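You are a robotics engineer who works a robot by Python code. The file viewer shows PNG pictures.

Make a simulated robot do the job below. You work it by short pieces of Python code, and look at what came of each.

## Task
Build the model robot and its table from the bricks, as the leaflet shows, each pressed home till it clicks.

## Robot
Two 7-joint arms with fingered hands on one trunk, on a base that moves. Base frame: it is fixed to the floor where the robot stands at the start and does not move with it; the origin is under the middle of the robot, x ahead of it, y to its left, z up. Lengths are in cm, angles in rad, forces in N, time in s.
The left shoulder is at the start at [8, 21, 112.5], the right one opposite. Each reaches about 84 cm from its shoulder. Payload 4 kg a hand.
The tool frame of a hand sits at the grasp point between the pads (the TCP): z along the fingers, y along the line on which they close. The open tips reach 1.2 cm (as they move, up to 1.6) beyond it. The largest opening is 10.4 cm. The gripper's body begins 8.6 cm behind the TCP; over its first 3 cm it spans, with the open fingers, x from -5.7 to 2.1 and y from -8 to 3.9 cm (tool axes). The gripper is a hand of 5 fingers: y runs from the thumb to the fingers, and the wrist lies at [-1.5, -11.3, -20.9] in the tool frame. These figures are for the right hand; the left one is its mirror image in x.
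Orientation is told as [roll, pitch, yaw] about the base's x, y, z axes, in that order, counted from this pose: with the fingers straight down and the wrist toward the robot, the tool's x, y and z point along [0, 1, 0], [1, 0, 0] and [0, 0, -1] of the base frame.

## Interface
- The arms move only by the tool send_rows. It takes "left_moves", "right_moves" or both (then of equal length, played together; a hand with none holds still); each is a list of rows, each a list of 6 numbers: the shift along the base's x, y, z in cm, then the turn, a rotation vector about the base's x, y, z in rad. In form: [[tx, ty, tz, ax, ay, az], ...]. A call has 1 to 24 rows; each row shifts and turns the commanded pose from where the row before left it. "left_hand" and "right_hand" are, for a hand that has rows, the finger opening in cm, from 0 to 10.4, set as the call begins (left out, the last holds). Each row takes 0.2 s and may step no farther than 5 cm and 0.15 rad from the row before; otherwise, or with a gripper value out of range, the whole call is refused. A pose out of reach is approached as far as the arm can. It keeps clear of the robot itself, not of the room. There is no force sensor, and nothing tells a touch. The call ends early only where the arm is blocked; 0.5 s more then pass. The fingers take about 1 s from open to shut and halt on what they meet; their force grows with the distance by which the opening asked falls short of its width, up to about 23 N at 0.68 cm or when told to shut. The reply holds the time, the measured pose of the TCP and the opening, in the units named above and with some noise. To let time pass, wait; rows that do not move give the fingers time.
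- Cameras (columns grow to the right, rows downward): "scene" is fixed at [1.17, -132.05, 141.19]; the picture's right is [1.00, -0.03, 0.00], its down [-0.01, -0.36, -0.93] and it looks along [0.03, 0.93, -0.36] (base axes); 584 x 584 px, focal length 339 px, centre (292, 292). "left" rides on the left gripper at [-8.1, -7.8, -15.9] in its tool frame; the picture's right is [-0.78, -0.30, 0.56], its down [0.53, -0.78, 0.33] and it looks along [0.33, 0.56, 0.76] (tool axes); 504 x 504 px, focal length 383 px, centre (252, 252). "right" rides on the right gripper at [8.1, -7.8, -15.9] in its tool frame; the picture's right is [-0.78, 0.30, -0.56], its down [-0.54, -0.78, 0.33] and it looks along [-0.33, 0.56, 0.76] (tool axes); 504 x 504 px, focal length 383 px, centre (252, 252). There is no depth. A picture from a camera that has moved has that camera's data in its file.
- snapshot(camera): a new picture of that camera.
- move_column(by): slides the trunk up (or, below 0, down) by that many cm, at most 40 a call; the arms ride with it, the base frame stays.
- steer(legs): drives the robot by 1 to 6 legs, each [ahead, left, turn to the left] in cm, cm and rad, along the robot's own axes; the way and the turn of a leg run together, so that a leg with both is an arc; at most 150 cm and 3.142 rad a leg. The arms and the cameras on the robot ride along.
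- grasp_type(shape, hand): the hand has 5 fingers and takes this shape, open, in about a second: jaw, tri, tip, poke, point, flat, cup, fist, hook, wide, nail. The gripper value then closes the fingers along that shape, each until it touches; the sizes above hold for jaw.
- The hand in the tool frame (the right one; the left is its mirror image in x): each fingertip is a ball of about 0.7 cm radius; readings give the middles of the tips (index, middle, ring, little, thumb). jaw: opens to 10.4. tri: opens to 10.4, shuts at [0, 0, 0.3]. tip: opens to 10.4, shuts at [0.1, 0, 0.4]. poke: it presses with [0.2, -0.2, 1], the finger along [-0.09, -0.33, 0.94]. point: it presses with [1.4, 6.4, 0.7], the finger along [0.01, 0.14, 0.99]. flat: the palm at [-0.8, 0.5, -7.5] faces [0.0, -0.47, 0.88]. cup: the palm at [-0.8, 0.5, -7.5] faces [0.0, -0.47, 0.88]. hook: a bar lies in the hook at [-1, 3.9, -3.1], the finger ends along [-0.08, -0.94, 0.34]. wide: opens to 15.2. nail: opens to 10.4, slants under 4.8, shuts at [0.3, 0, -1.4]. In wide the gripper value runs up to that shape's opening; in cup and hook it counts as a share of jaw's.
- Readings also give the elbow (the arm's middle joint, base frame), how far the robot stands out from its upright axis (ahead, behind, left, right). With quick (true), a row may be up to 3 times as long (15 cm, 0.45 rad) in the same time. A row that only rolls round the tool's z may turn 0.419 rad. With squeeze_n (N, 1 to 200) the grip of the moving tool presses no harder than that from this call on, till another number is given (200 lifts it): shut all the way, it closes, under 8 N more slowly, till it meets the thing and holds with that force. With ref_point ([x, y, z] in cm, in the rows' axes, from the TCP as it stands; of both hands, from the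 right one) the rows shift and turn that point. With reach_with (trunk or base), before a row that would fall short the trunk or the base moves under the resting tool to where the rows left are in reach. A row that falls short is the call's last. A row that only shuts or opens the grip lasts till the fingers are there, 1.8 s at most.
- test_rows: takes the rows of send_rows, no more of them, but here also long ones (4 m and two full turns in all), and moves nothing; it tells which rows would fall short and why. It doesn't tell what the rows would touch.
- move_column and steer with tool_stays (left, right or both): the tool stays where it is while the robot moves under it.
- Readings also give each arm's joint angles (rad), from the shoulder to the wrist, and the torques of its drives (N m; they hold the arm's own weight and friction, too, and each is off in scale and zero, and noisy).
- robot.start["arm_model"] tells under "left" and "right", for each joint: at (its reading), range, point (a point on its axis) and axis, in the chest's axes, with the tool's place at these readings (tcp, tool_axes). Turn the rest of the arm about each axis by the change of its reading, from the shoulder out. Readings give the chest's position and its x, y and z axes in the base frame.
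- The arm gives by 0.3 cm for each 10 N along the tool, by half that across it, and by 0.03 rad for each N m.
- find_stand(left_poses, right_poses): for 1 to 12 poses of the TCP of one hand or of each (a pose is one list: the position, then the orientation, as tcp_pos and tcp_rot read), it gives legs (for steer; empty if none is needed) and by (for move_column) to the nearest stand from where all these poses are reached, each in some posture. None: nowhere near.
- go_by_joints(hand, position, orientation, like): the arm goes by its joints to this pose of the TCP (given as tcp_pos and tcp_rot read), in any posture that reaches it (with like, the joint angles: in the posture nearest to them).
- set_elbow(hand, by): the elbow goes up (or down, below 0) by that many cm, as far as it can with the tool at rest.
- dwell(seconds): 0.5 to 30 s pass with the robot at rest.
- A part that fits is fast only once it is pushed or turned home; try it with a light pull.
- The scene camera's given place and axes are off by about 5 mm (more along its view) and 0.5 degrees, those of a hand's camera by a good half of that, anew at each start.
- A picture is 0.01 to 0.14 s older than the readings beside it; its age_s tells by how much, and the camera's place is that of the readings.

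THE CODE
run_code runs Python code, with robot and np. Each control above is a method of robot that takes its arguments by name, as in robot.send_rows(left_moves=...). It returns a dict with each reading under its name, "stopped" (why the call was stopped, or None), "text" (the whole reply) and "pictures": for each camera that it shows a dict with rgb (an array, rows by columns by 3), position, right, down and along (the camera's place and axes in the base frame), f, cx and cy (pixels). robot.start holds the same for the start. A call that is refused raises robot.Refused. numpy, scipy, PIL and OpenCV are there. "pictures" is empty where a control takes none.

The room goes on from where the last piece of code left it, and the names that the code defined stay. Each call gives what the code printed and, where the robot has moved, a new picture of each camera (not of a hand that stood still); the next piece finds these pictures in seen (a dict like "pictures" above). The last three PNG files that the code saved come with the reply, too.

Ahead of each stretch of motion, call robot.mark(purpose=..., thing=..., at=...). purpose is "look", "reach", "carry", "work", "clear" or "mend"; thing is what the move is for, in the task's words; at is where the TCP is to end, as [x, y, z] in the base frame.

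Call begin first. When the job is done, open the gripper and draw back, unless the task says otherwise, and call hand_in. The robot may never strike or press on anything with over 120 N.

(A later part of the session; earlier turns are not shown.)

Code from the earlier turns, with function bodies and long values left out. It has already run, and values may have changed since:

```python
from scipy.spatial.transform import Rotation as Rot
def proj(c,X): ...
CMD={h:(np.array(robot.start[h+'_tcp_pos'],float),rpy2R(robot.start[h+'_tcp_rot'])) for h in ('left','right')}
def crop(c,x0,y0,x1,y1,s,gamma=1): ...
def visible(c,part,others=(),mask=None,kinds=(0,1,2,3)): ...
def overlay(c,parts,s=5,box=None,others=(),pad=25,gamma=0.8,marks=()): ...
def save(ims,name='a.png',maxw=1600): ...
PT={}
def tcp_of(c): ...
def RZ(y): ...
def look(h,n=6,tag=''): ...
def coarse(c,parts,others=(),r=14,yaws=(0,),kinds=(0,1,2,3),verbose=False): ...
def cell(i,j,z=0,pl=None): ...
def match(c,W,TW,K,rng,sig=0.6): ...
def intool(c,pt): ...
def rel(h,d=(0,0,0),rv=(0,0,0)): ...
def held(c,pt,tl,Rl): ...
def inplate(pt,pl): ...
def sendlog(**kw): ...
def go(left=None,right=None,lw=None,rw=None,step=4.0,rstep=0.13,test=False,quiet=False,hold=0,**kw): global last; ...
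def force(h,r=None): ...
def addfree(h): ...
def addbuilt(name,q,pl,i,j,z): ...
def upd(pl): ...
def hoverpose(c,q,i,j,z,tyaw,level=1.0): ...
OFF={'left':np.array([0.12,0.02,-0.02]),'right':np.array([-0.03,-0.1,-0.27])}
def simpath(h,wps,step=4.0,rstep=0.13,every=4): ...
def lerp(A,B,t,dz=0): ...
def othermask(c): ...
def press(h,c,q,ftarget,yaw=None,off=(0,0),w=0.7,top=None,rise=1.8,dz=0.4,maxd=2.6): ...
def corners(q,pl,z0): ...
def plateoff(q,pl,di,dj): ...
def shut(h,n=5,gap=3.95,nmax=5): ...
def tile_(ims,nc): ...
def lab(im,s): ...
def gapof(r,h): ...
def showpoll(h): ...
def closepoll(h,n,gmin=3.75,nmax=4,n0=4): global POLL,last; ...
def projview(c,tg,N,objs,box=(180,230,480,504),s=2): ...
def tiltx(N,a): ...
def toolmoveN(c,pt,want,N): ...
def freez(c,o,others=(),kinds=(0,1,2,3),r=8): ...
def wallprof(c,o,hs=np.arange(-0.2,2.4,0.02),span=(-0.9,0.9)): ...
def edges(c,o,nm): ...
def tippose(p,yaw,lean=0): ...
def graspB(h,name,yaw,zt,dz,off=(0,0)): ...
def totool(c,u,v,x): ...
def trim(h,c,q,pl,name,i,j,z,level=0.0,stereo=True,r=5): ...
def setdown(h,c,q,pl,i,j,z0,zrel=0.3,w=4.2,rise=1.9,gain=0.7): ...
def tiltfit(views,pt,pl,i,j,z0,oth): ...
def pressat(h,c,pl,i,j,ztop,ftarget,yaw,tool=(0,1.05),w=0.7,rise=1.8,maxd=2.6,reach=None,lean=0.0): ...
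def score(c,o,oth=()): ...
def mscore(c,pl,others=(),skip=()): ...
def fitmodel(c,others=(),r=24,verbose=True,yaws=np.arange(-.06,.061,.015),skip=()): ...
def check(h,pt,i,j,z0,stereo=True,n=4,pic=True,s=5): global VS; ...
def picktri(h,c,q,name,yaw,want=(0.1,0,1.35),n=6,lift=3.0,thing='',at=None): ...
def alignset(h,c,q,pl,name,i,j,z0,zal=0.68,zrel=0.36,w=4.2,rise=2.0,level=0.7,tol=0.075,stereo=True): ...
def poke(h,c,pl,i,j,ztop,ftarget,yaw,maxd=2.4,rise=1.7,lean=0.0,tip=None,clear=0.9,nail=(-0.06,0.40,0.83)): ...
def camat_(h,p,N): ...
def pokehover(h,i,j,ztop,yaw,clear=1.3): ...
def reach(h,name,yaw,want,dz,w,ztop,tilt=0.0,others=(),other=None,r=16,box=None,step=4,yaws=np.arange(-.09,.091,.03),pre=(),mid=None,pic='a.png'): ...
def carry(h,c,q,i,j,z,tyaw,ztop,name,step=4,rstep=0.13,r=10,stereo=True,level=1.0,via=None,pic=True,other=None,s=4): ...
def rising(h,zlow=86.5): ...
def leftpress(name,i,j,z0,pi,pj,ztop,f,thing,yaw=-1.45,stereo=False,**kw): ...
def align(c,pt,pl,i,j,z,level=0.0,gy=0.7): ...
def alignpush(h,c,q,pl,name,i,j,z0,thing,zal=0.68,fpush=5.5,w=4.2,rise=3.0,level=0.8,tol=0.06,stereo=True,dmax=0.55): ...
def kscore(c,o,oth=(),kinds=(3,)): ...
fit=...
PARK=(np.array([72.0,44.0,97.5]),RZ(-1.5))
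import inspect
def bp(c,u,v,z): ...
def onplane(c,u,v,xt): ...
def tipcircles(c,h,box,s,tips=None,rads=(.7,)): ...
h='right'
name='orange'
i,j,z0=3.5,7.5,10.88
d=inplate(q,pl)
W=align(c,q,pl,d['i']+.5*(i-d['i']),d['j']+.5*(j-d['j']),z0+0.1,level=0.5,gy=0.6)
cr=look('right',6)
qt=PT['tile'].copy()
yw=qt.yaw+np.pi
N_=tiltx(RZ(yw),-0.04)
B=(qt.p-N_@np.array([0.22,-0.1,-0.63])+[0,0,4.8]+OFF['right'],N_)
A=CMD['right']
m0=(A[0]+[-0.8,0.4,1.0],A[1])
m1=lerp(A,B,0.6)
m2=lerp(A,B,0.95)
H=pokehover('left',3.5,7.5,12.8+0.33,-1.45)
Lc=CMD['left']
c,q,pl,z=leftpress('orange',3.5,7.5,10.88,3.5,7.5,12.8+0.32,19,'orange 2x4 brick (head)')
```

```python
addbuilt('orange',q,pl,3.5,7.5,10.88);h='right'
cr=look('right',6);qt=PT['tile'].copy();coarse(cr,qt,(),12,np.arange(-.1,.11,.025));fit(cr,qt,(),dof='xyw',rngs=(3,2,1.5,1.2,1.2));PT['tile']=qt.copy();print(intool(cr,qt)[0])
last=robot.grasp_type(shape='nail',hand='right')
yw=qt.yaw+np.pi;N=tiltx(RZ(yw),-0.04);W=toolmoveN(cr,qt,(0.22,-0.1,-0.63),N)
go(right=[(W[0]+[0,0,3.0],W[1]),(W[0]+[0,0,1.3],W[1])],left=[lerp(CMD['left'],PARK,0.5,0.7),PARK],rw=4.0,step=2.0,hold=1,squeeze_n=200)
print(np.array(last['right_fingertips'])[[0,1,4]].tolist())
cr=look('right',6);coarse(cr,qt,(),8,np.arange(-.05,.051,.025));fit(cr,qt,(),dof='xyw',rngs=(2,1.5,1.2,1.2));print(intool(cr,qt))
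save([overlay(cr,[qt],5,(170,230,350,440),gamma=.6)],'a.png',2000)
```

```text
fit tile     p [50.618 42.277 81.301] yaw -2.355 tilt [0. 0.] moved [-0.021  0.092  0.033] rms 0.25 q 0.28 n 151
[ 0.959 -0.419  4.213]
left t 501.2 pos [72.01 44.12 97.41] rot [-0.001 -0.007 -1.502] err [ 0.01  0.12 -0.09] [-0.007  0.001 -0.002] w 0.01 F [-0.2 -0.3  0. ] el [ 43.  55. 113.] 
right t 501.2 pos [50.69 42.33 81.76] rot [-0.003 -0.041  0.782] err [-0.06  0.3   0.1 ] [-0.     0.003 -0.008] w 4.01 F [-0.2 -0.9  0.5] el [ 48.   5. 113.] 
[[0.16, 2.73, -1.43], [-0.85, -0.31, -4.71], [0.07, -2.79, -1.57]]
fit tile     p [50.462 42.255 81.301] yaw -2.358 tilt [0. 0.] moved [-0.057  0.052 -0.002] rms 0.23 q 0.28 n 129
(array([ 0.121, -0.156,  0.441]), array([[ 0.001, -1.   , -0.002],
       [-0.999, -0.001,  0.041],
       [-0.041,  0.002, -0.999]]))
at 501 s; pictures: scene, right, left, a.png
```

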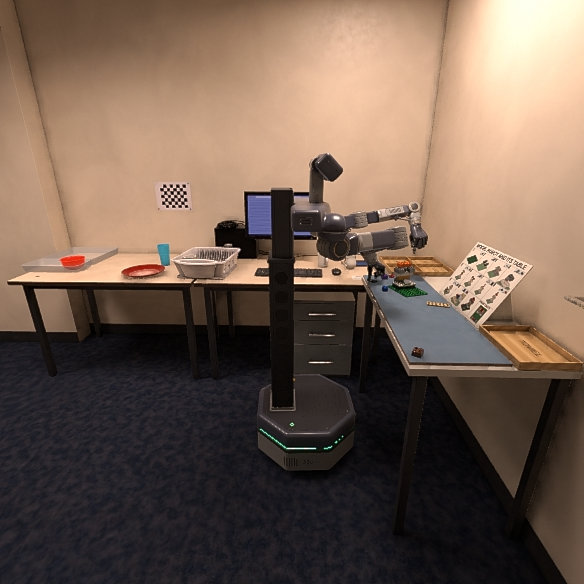

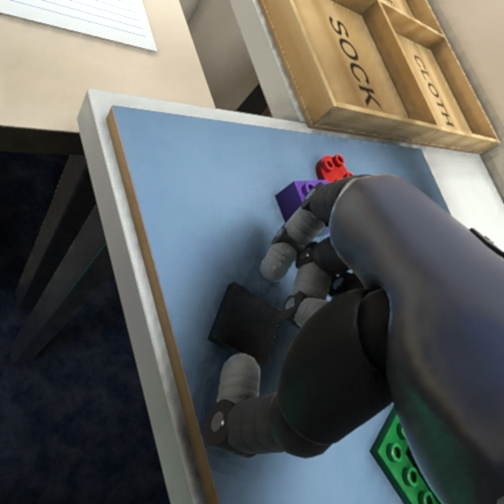

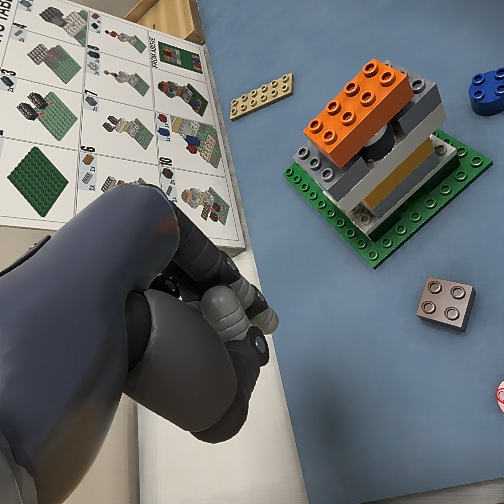

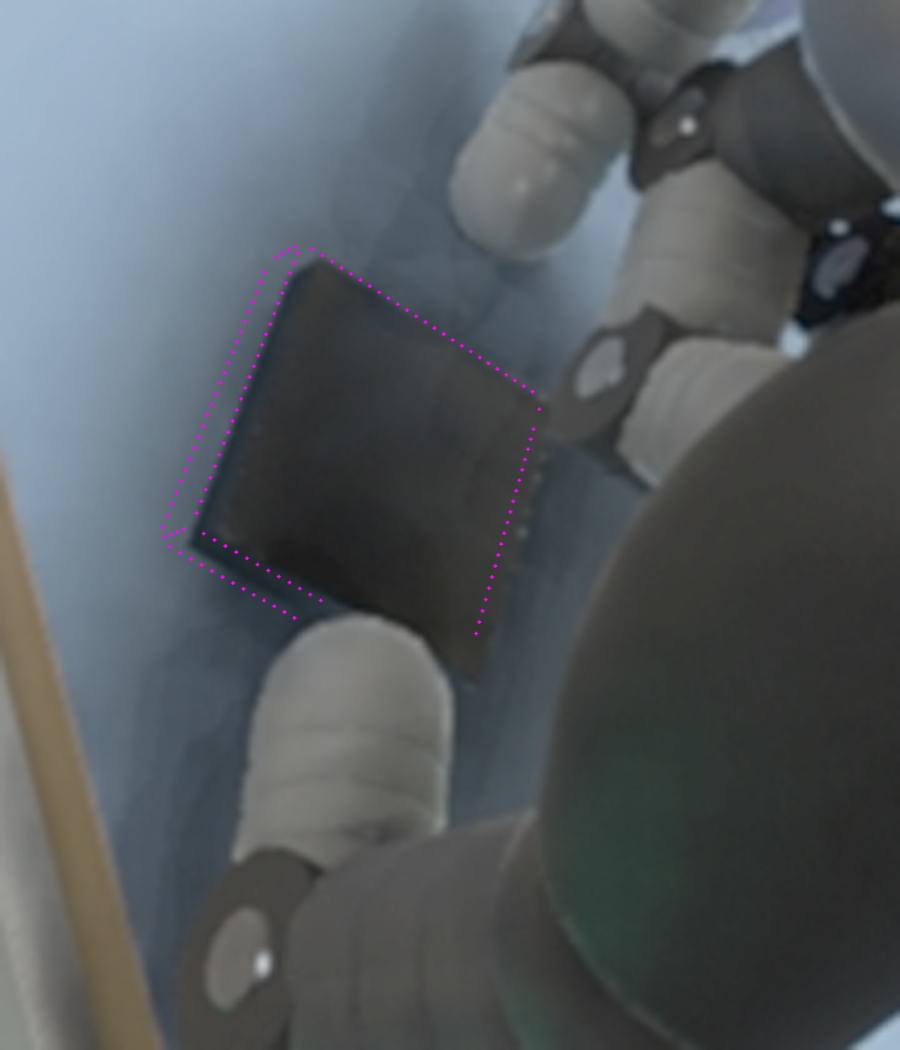

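```python
print({k_:(v.shape if hasattr(v,'shape') else v) for k_,v in cr.items()})
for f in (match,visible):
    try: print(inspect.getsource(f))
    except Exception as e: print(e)
def multi(c,o,oth=(),ds=(-.3,0,.3),dof='xyw',**kw):
    res=[]
    for dx in ds:
        for dy in ds:
            t=o.copy(o.p+o.R@[dx,dy,0]);fit(c,t,oth,dof=dof,rngs=(2.5,2,1.5,1.2,1.2),verbose=False,**kw);res.append((score(c,t,oth),t))
    res.sort(key=lambda x:-x[0]);print([round(s,2) for s,_ in res]);return res[0][1]
qt=multi(cr,qt);print(qt.p,qt.yaw,intool(cr,qt)[0])
save([overlay(cr,[qt],6,(190,260,310,390),gamma=.45)],'a.png',2000)
```

```text
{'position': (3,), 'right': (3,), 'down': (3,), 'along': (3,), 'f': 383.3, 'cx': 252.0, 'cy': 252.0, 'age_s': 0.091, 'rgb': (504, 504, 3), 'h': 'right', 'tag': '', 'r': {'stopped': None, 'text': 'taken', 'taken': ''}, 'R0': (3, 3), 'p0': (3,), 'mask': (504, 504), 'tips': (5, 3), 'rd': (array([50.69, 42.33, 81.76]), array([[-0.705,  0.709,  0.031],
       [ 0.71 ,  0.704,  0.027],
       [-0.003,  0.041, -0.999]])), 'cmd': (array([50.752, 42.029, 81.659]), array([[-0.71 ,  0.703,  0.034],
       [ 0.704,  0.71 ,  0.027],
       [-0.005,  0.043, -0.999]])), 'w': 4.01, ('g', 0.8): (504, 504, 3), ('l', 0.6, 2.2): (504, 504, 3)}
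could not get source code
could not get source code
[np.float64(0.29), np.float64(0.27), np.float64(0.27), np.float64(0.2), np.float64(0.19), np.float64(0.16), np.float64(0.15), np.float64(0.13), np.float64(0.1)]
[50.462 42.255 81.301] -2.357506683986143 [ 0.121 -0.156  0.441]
at 501 s; pictures: a.png
```

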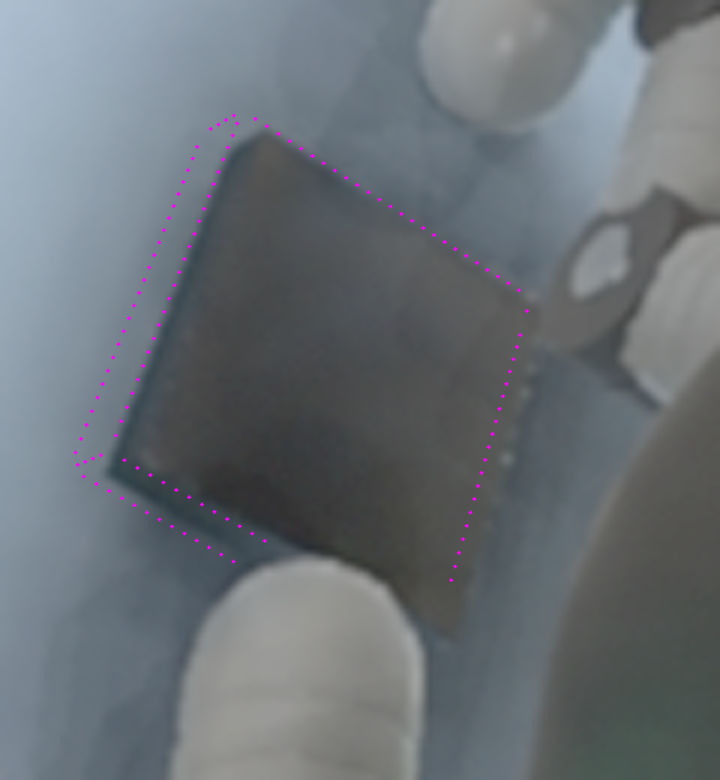

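```python
from scipy.optimize import least_squares
uv=np.array([(265,130),(232,152),(106,472),(150,462),(456,642),(545,305)])/6+[190,260]-0.5
p_,M_=tcp_of(cr)
def corners_(v,a=1.58,hh=0.64):
    R=Rot.from_euler('z',v[3]).as_matrix();X=np.array([(a,a,hh),(a,a,0),(-a,a,0),(-a,a,hh),(-a,-a,hh),(a,-a,hh)]);return v[:3]+X@R.T
for free in (0,1,2):
    f=lambda v:(proj(cr,corners_(np.r_[v[0],v[1],81.3+(v[3] if free==1 else 0),v[2]],*( (v[3]+1.58,v[4]+.64) if free==2 else ())))-uv).ravel()
    s=least_squares(f,[50.6,42.1,0.785,0,0]);print(free,s.x.round(3),s.fun.round(1),M_.T@(np.r_[s.x[:2],81.3+(s.x[3] if free==1 else 0)]-p_))
print(type(qt),[k for k in vars(qt)]);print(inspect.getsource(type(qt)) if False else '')
X,T,K=visible(cr,qt,());print(np.abs(X).max(0),np.unique(K))
```

```text
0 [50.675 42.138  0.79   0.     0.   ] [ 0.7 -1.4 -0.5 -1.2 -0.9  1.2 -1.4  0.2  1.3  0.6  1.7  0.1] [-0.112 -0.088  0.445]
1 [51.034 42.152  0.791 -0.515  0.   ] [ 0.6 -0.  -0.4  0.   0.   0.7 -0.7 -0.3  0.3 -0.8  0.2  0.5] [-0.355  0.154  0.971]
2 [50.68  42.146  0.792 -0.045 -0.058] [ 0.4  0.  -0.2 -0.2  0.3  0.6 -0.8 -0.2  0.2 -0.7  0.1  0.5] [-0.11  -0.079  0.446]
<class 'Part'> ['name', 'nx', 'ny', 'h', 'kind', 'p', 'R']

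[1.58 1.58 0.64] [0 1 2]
at 501 s; pictures: none, as the robot has not moved
```

```python
qt=PT['tile'].copy(np.array([50.68,42.143,81.3]),Rot.from_euler('z',0.791).as_matrix());PT['tile']=qt.copy()
addfree(h);N=tiltx(RZ(0.791),-0.04);W=toolmoveN(cr,qt,(0.2,-0.1,-0.63),N)
go(right=[(W[0]+[0,0,0.5],W[1]),W],step=0.4,hold=1)
if force(h)[2]<1.5: go(right=[rel(h,(0,0,-0.12))])
if force(h)[2]<1.0: go(right=[rel(h,(0,0,-0.12))])
print(np.array(last['right_fingertips'])[[0,4]].tolist())
cr=look('right',6);q1=qt.copy();fit(cr,q1,(),dof='xyw',rngs=(2,1.5,1.2,1.2));print(intool(cr,q1))
save([overlay(cr,[q1],6,(190,230,330,420),gamma=.5)],'a.png',2000)
```

```text
right t 502.2 pos [50.93 42.16 80.76] rot [-0.003 -0.04   0.793] err [-0.09  0.31  0.17] [-0.002  0.001 -0.003] w 4.01 F [ 0.1 -0.1 -0.2] el [ 48.   5. 113.] 
right t 502.7 pos [50.95 42.15 80.64] rot [-0.003 -0.04   0.793] err [-0.07  0.3   0.17] [-0.002  0.001 -0.003] w 4.01 F [-0.  -0.4  0.1] el [ 48.   5. 112.] 
right t 503.2 pos [50.91 42.17 80.51] rot [-0.003 -0.04   0.793] err [-0.11  0.32  0.16] [-0.002  0.001 -0.003] w 4.01 F [ 0.3 -0.2  1.1] el [ 48.   5. 112.] 
[[0.16, 2.73, -1.43], [0.07, -2.79, -1.57]]
fit tile     p [50.752 42.134 81.3  ] yaw 0.784 tilt [0. 0.] moved [ 0.072 -0.009 -0.007] rms 0.27 q 0.31 n 109
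(array([ 0.103, -0.091, -0.603]), array([[-0.007,  1.   , -0.003],
       [ 0.999,  0.008,  0.041],
       [ 0.041, -0.002, -0.999]]))
at 503 s; pictures: scene, right, a.png
```

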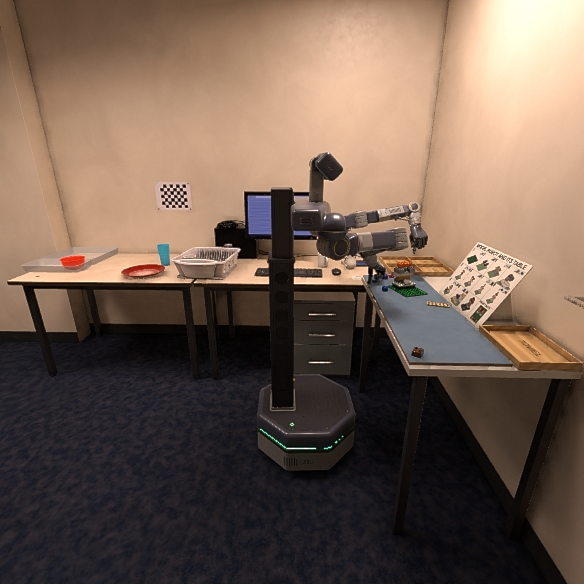

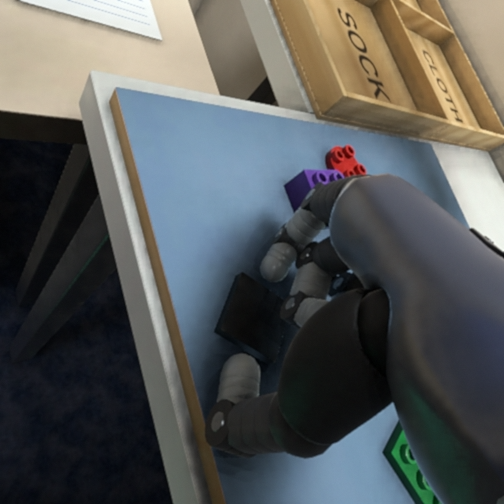

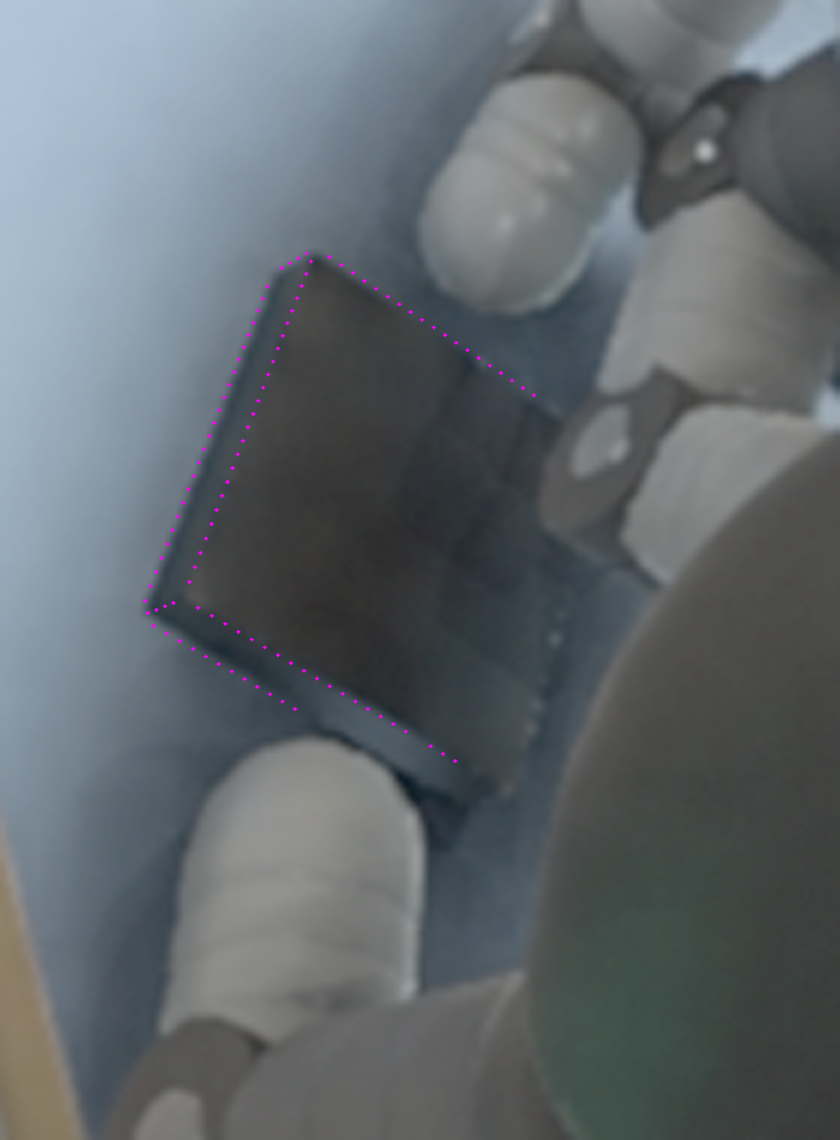

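```python
go(right=[rel(h,(0,0,-0.13))])
if force(h)[2]<2.0: go(right=[rel(h,(0,0,-0.1))])
c0=look('right',3);POLL=[]
last=sendlog(right_moves=[[0.]*6]*4,right_hand=2.6,squeeze_n=4);POLL.append((last['t'],gapof(last,h),last,robot.snapshot(camera=h)['pictures'][h]));showpoll(h);print(last['right_grip_width'])
cr=look('right',6);q2=q1.copy();fit(cr,q2,(),dof='xyzuvw',prior={'z':.05,'u':.1,'v':.1},rngs=(2.5,2,1.5,1.2,1.2));print(intool(cr,q2))
save([crop(c0,190,230,330,420,6,.5),overlay(cr,[q2],6,(190,230,330,420),gamma=.5)],'a.png',2000)
```

```text
right t 503.6 pos [50.89 42.22 80.48] rot [-0.003 -0.04   0.793] err [-0.13  0.37  0.26] [-0.002  0.001 -0.003] w 4.01 F [-0.5 -2.1  3.7] el [ 48.   5. 113.] 
  t 505.5 gap 4.27 z 80.56 F [-1.3 -2.4  4.9] [[0.22, 1.93, -1.31], [0.17, -2.34, -1.6]]
2.65
fit tile     p [50.924 42.178 81.3  ] yaw 0.792 tilt [-0.001 -0.002] moved [ 0.172  0.042  0.     0.002 -0.001  0.007] rms 0.22 q 0.19 n 78
(array([ 0.014,  0.113, -0.572]), array([[-0.   ,  1.   , -0.004],
       [ 0.999,  0.   ,  0.038],
       [ 0.038, -0.004, -0.999]]))
at 506 s; pictures: scene, right, a.png
```

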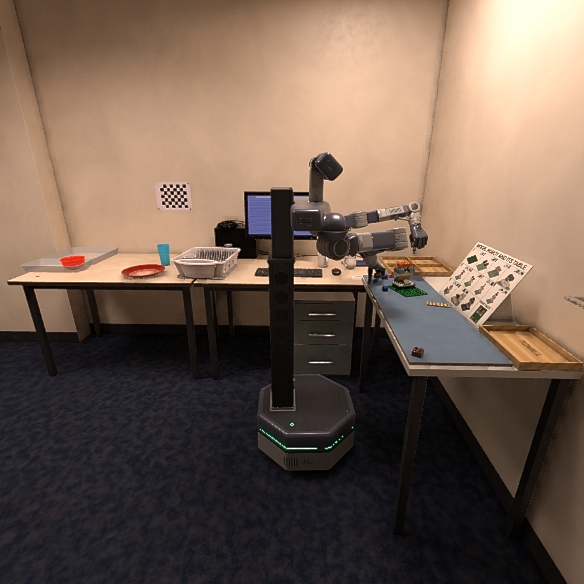

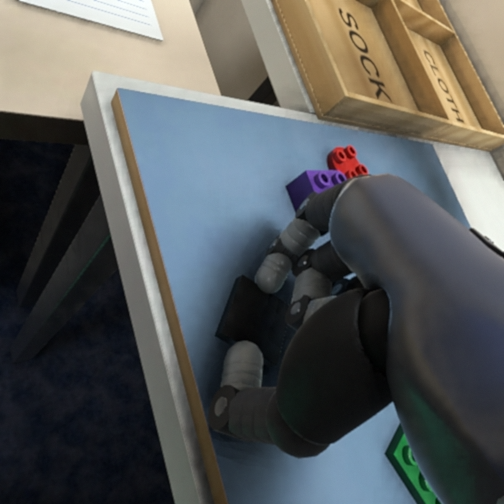

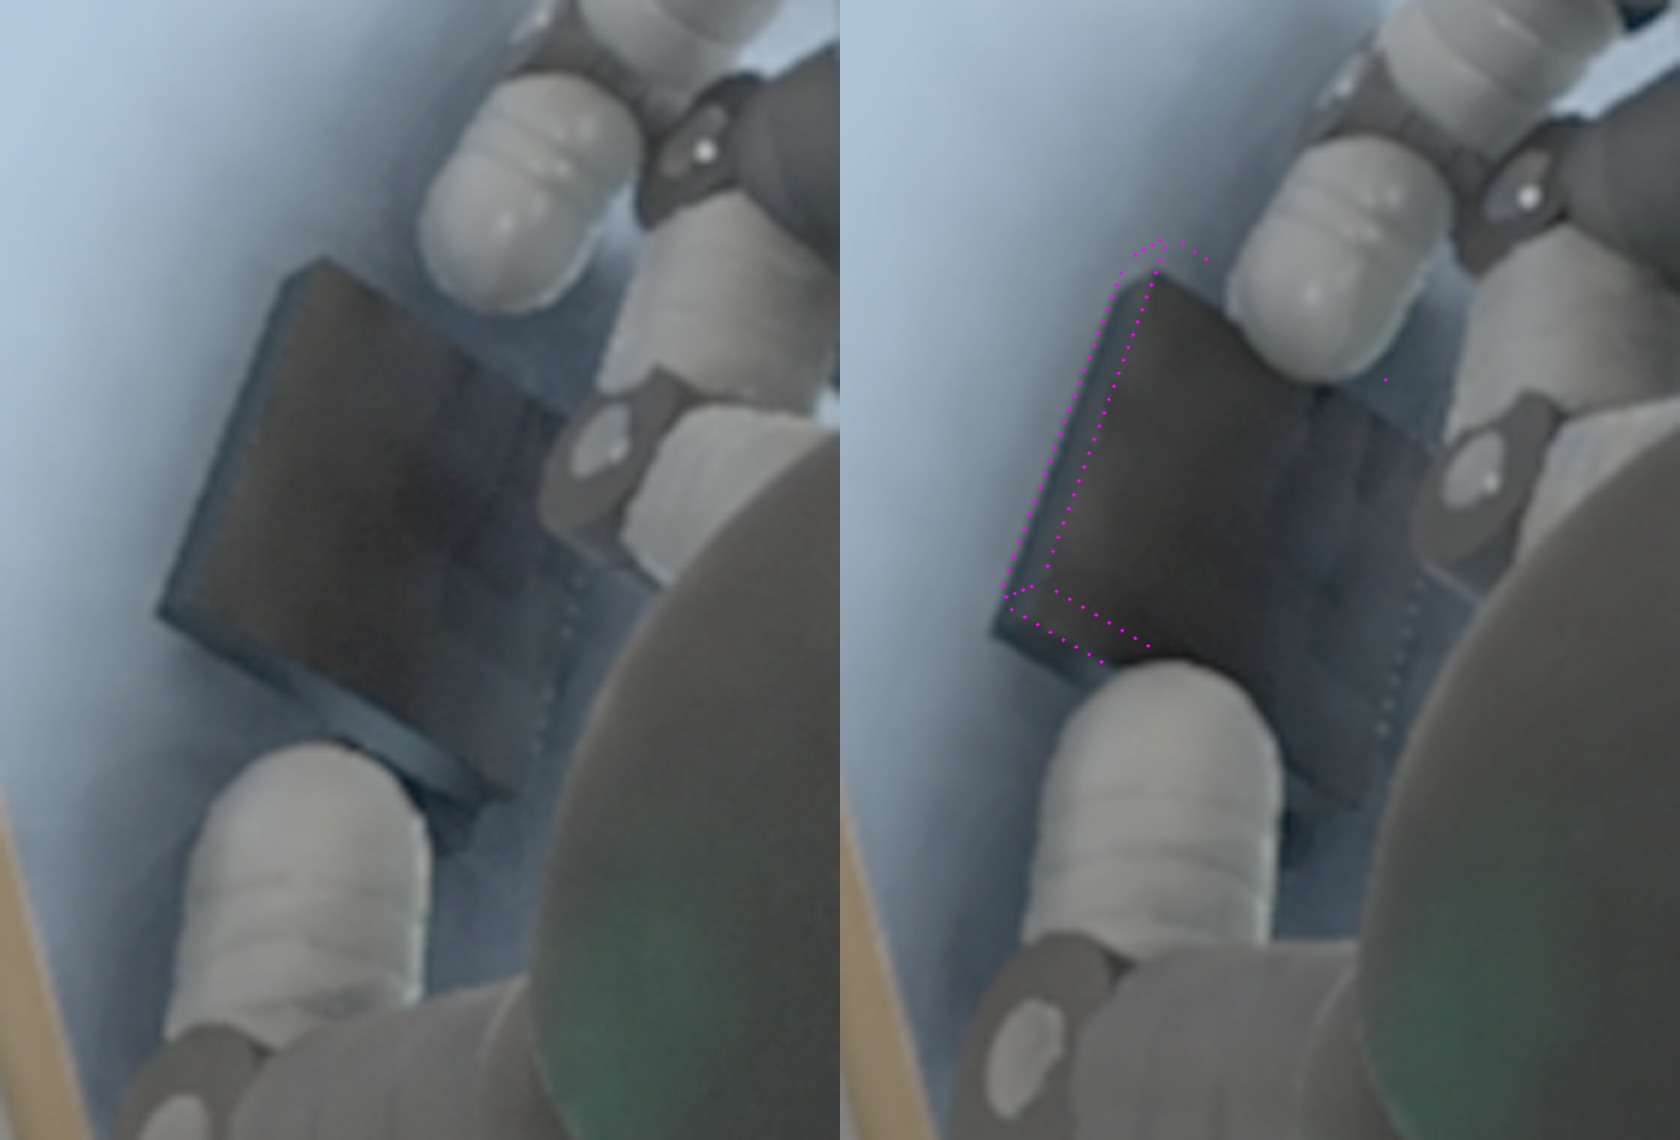

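```python
c_prev=cr
robot.mark(purpose='carry',thing='black 2x2 tile',at=[float(v) for v in cell(3.5,7.5,12.8-0.6)])
go(right=[rel(h,(0,0,0.95))],step=0.5,hold=1);print(np.array(last['right_fingertips'])[[0,4]].tolist())
cr=look('right',6)
save([crop(c_prev,190,230,330,420,6,.5),crop(cr,190,230,330,420,6,.5)],'a.png',2000)
```

```text
right t 506.5 pos [50.94 42.42 81.31] rot [-0.003 -0.04   0.793] err [-0.08  0.57  0.14] [-0.002  0.001 -0.003] w 2.73 F [ 0.2 -0.3  0.2] el [ 48.   5. 113.] 
[[0.22, 1.93, -1.31], [0.17, -2.34, -1.6]]
at 507 s; pictures: scene, right, a.png
```

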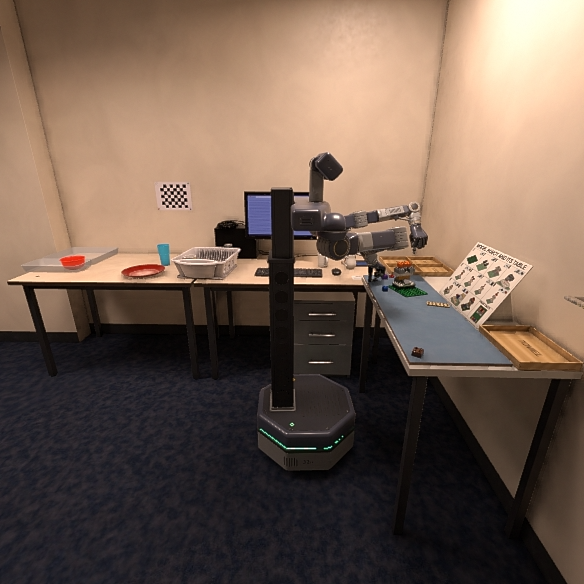

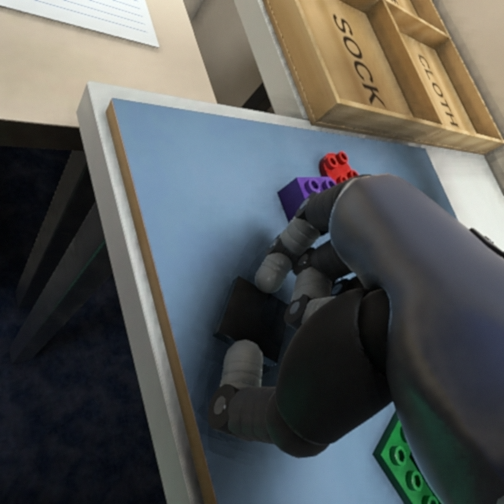

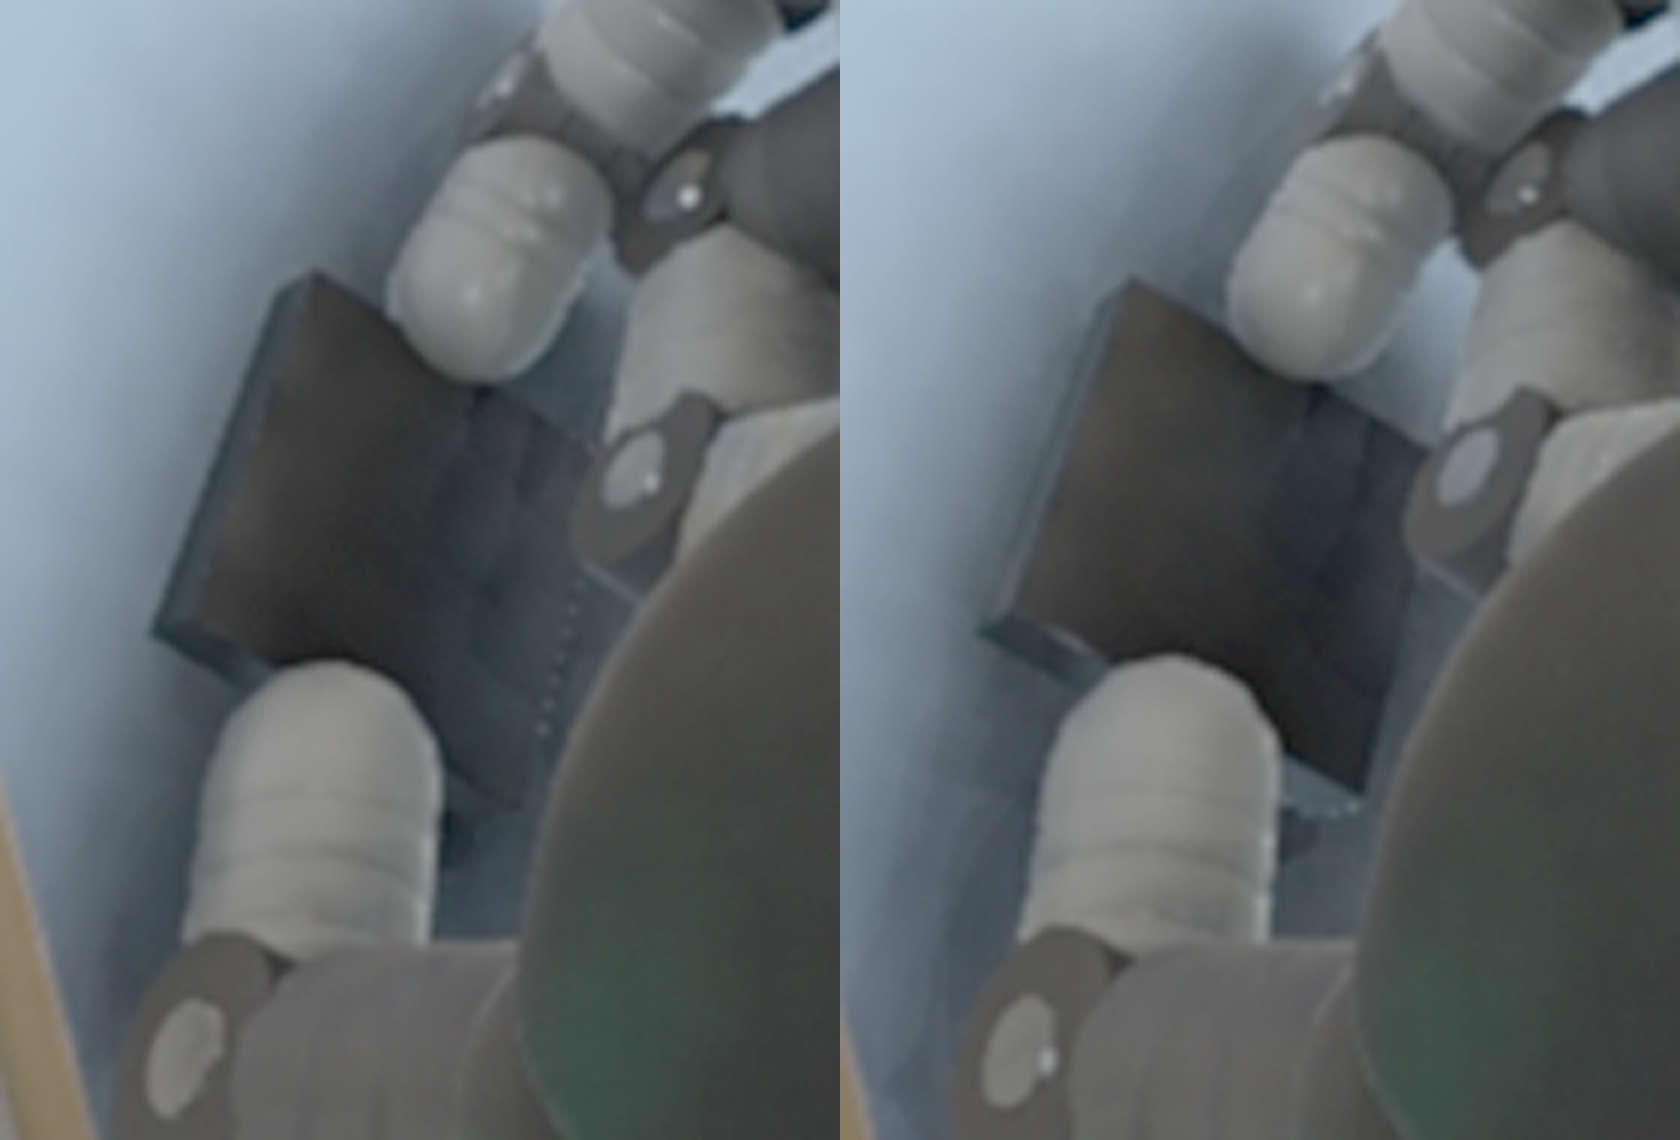

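```python
def tilepnp(c,uv,idx,t0,rv0=(0,0,0),a=1.545,hh=0.6,zprior=None):
    p_,M_=tcp_of(c);X=np.array([(a,a,hh),(a,a,0),(-a,a,0),(-a,a,hh),(-a,-a,hh),(-a,-a,0),(a,-a,hh)])[idx];Rb=np.array([[0,1,0],[1,0,0],[0,0,-1.]])
    def f(v):
        Rl=Rot.from_rotvec(v[3:]).as_matrix()@Rb;e=(proj(c,p_+(v[:3]+X@Rl.T)@M_.T)-uv).ravel()
        return e if zprior is None else np.r_[e,(v[1]-zprior[0])/zprior[1]*0.5]
    s=least_squares(f,np.r_[t0,rv0]);print('t',s.x[:3].round(2),'rv',s.x[3:].round(3),'res',s.fun.round(1));return s.x[:3],Rot.from_rotvec(s.x[3:]).as_matrix()@Rb
px=lambda L_:np.array(L_)/6+[190,230]-0.5
r0=tilepnp(c_prev,px([(316,270),(280,293),(150,634),(192,622),(520,808)]),[0,1,2,3,4],(0.1,-0.2,-0.6),zprior=(-0.2,.05))
r1=tilepnp(cr,px([(293,277),(260,308),(138,632),(172,610),(526,792)]),[0,1,2,3,4],(0.1,-0.2,-0.6),zprior=(-0.2,.05))
q3=held(cr,PT['tile'],*r1);fit(cr,q3,(),dof='xyzuvw',prior={'z':.05,'u':.1,'v':.1},rngs=(1.5,1.2,1.2));print(intool(cr,q3))
save([overlay(cr,[q3],7,(190,250,320,400),gamma=.5)],'a.png',2000)
```

```text
t [ 0.06 -0.18 -0.64] rv [ 0.029  0.002 -0.009] res [ 0.4 -0.  -0.3 -0.  -0.   0.4 -0.1 -0.3  0.   0.   0.2]
t [ 0.06 -0.17 -0.55] rv [ 0.101 -0.126  0.012] res [-0.  -0.1 -0.1 -0.1 -0.   0.3 -0.  -0.3  0.1  0.2  0.3]
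fit tile     p [50.808 42.134 82.029] yaw 0.766 tilt [-0.031  0.147] moved [ 0.002 -0.038 -0.001 -0.013  0.017 -0.008] rms 0.18 q 0.47 n 79
(array([ 0.03 , -0.213, -0.553]), array([[-0.026,  0.992,  0.122],
       [ 0.992,  0.011,  0.123],
       [ 0.121,  0.124, -0.985]]))
at 507 s; pictures: a.png
```

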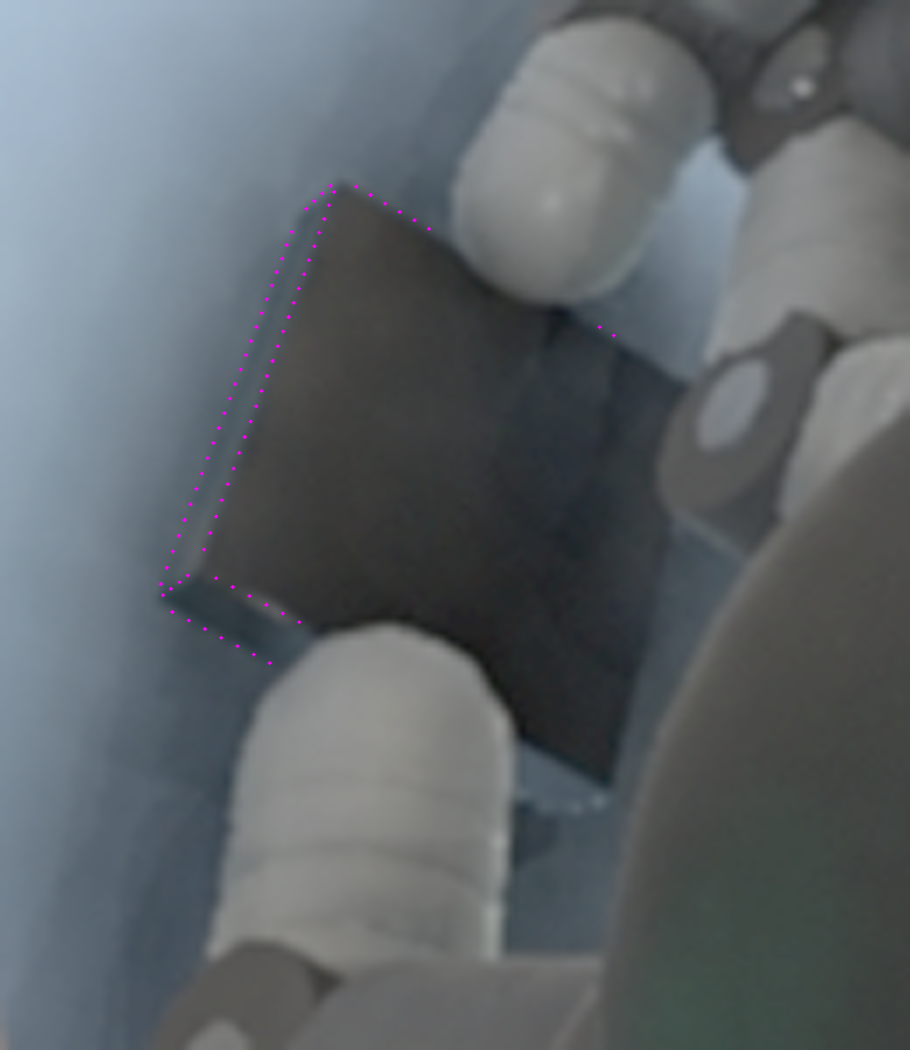

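```python
c_prev=cr;ref=intool(cr,q3)
go(right=[rel(h,(2.6,-2.4,0.3))],step=0.9,hold=2);print(np.array(last['right_fingertips'])[[0,4]].tolist())
cr=look('right',6);q4=held(cr,PT['tile'],*ref);fit(cr,q4,(),dof='xyzuvw',prior={'z':.1,'u':.1,'v':.1},rngs=(2,1.5,1.2,1.2));print(intool(cr,q4))
save([crop(c_prev,190,250,320,400,7,.5),overlay(cr,[q4],7,(190,250,320,400),gamma=.5)],'a.png',2000)
```

```text
right t 508.0 pos [53.51 39.68 81.74] rot [-0.001 -0.04   0.793] err [-0.11  0.23  0.27] [-0.001  0.003 -0.003] w 2.67 F [-0.1  0.   0.2] el [ 49.   2. 114.] 
[[0.22, 1.93, -1.31], [0.17, -2.34, -1.6]]
fit tile     p [53.229 39.547 82.378] yaw 0.788 tilt [-0.063  0.173] moved [-0.07  -0.064 -0.001 -0.028 -0.03   0.024] rms 0.17 q 0.46 n 79
(array([ 0.007, -0.304, -0.559]), array([[-0.006,  0.986,  0.164],
       [ 0.993, -0.014,  0.118],
       [ 0.119,  0.164, -0.979]]))
at 508 s; pictures: scene, right, a.png
```

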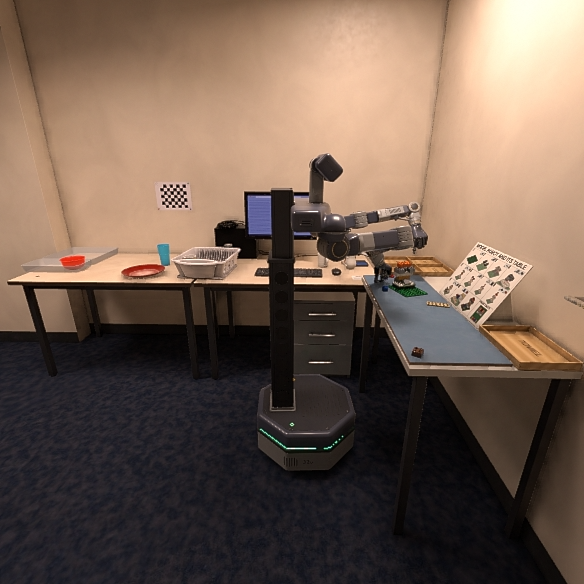

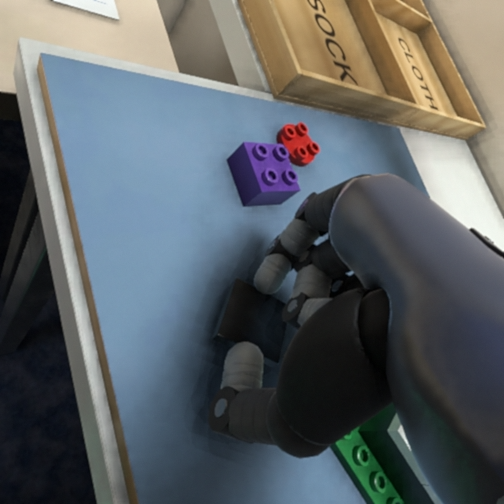

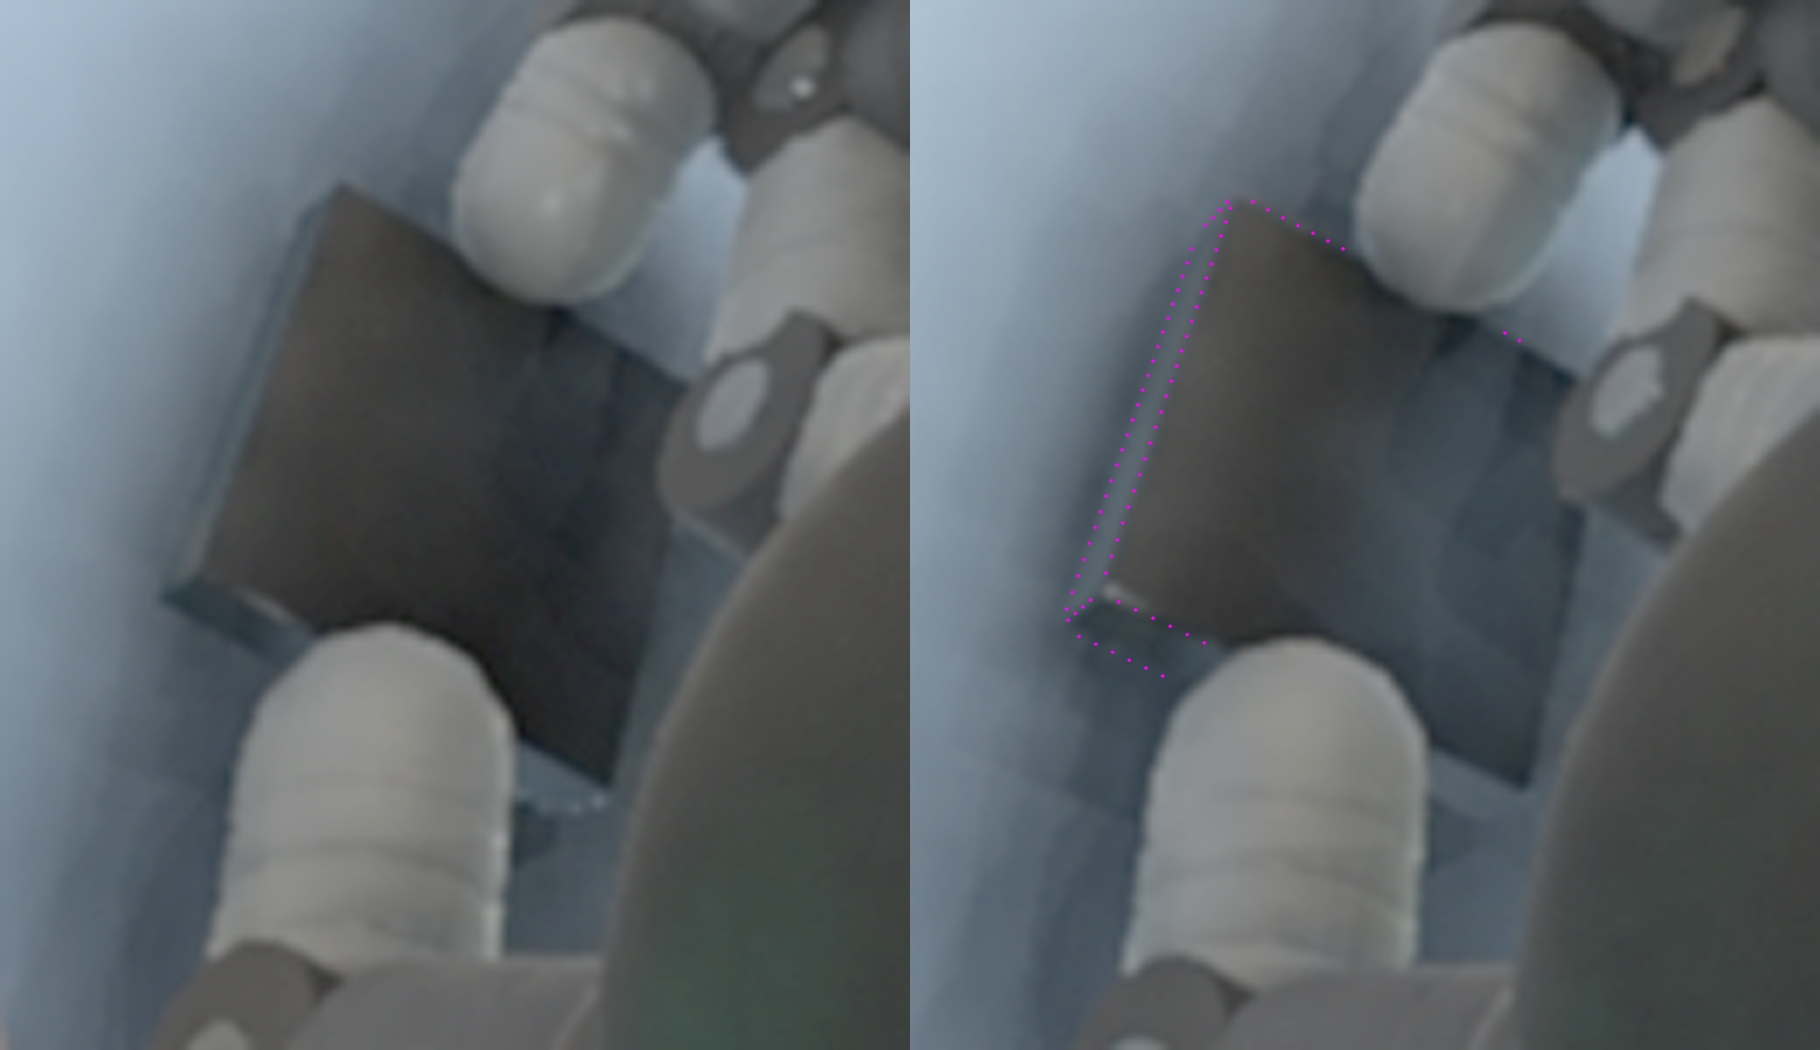

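```python
def upover(B):
    A=CMD['right'];a=lerp(A,B,0.12);a[0][2]=B[0][2]-5;b=lerp(A,B,0.3);b[0][2]=B[0][2]-0.3;m=lerp(A,B,0.6);m[0][2]=B[0][2]+0.8;e=lerp(A,B,0.92);e[0][2]=B[0][2]+0.5
    return [a,b,m,e,B]
ref=intool(cr,q4);B=hoverpose(cr,q4,3.5,7.5,13.95,1.86,1.0)
go(right=upover(B),step=2.2,rstep=0.11);print(np.array(last['right_fingertips'])[[0,4]].tolist())
c=look('right',6);k0=look('left',6)
save([crop(c,170,230,340,420,5,.55),crop(k0,290,30,440,200,6,.55)],'a.png',2000)
```

```text
right t 512.2 pos [63.07 32.53 95.24] rot [ 0.167 -0.118  1.839] err [0.06 0.38 0.24] [-0.001  0.    -0.002] w 2.6 F [ 0.  -0.2 -0.2] el [ 49.  -0. 111.] 
[[0.22, 1.93, -1.31], [0.17, -2.34, -1.6]]
at 512 s; pictures: scene, right, a.png
```

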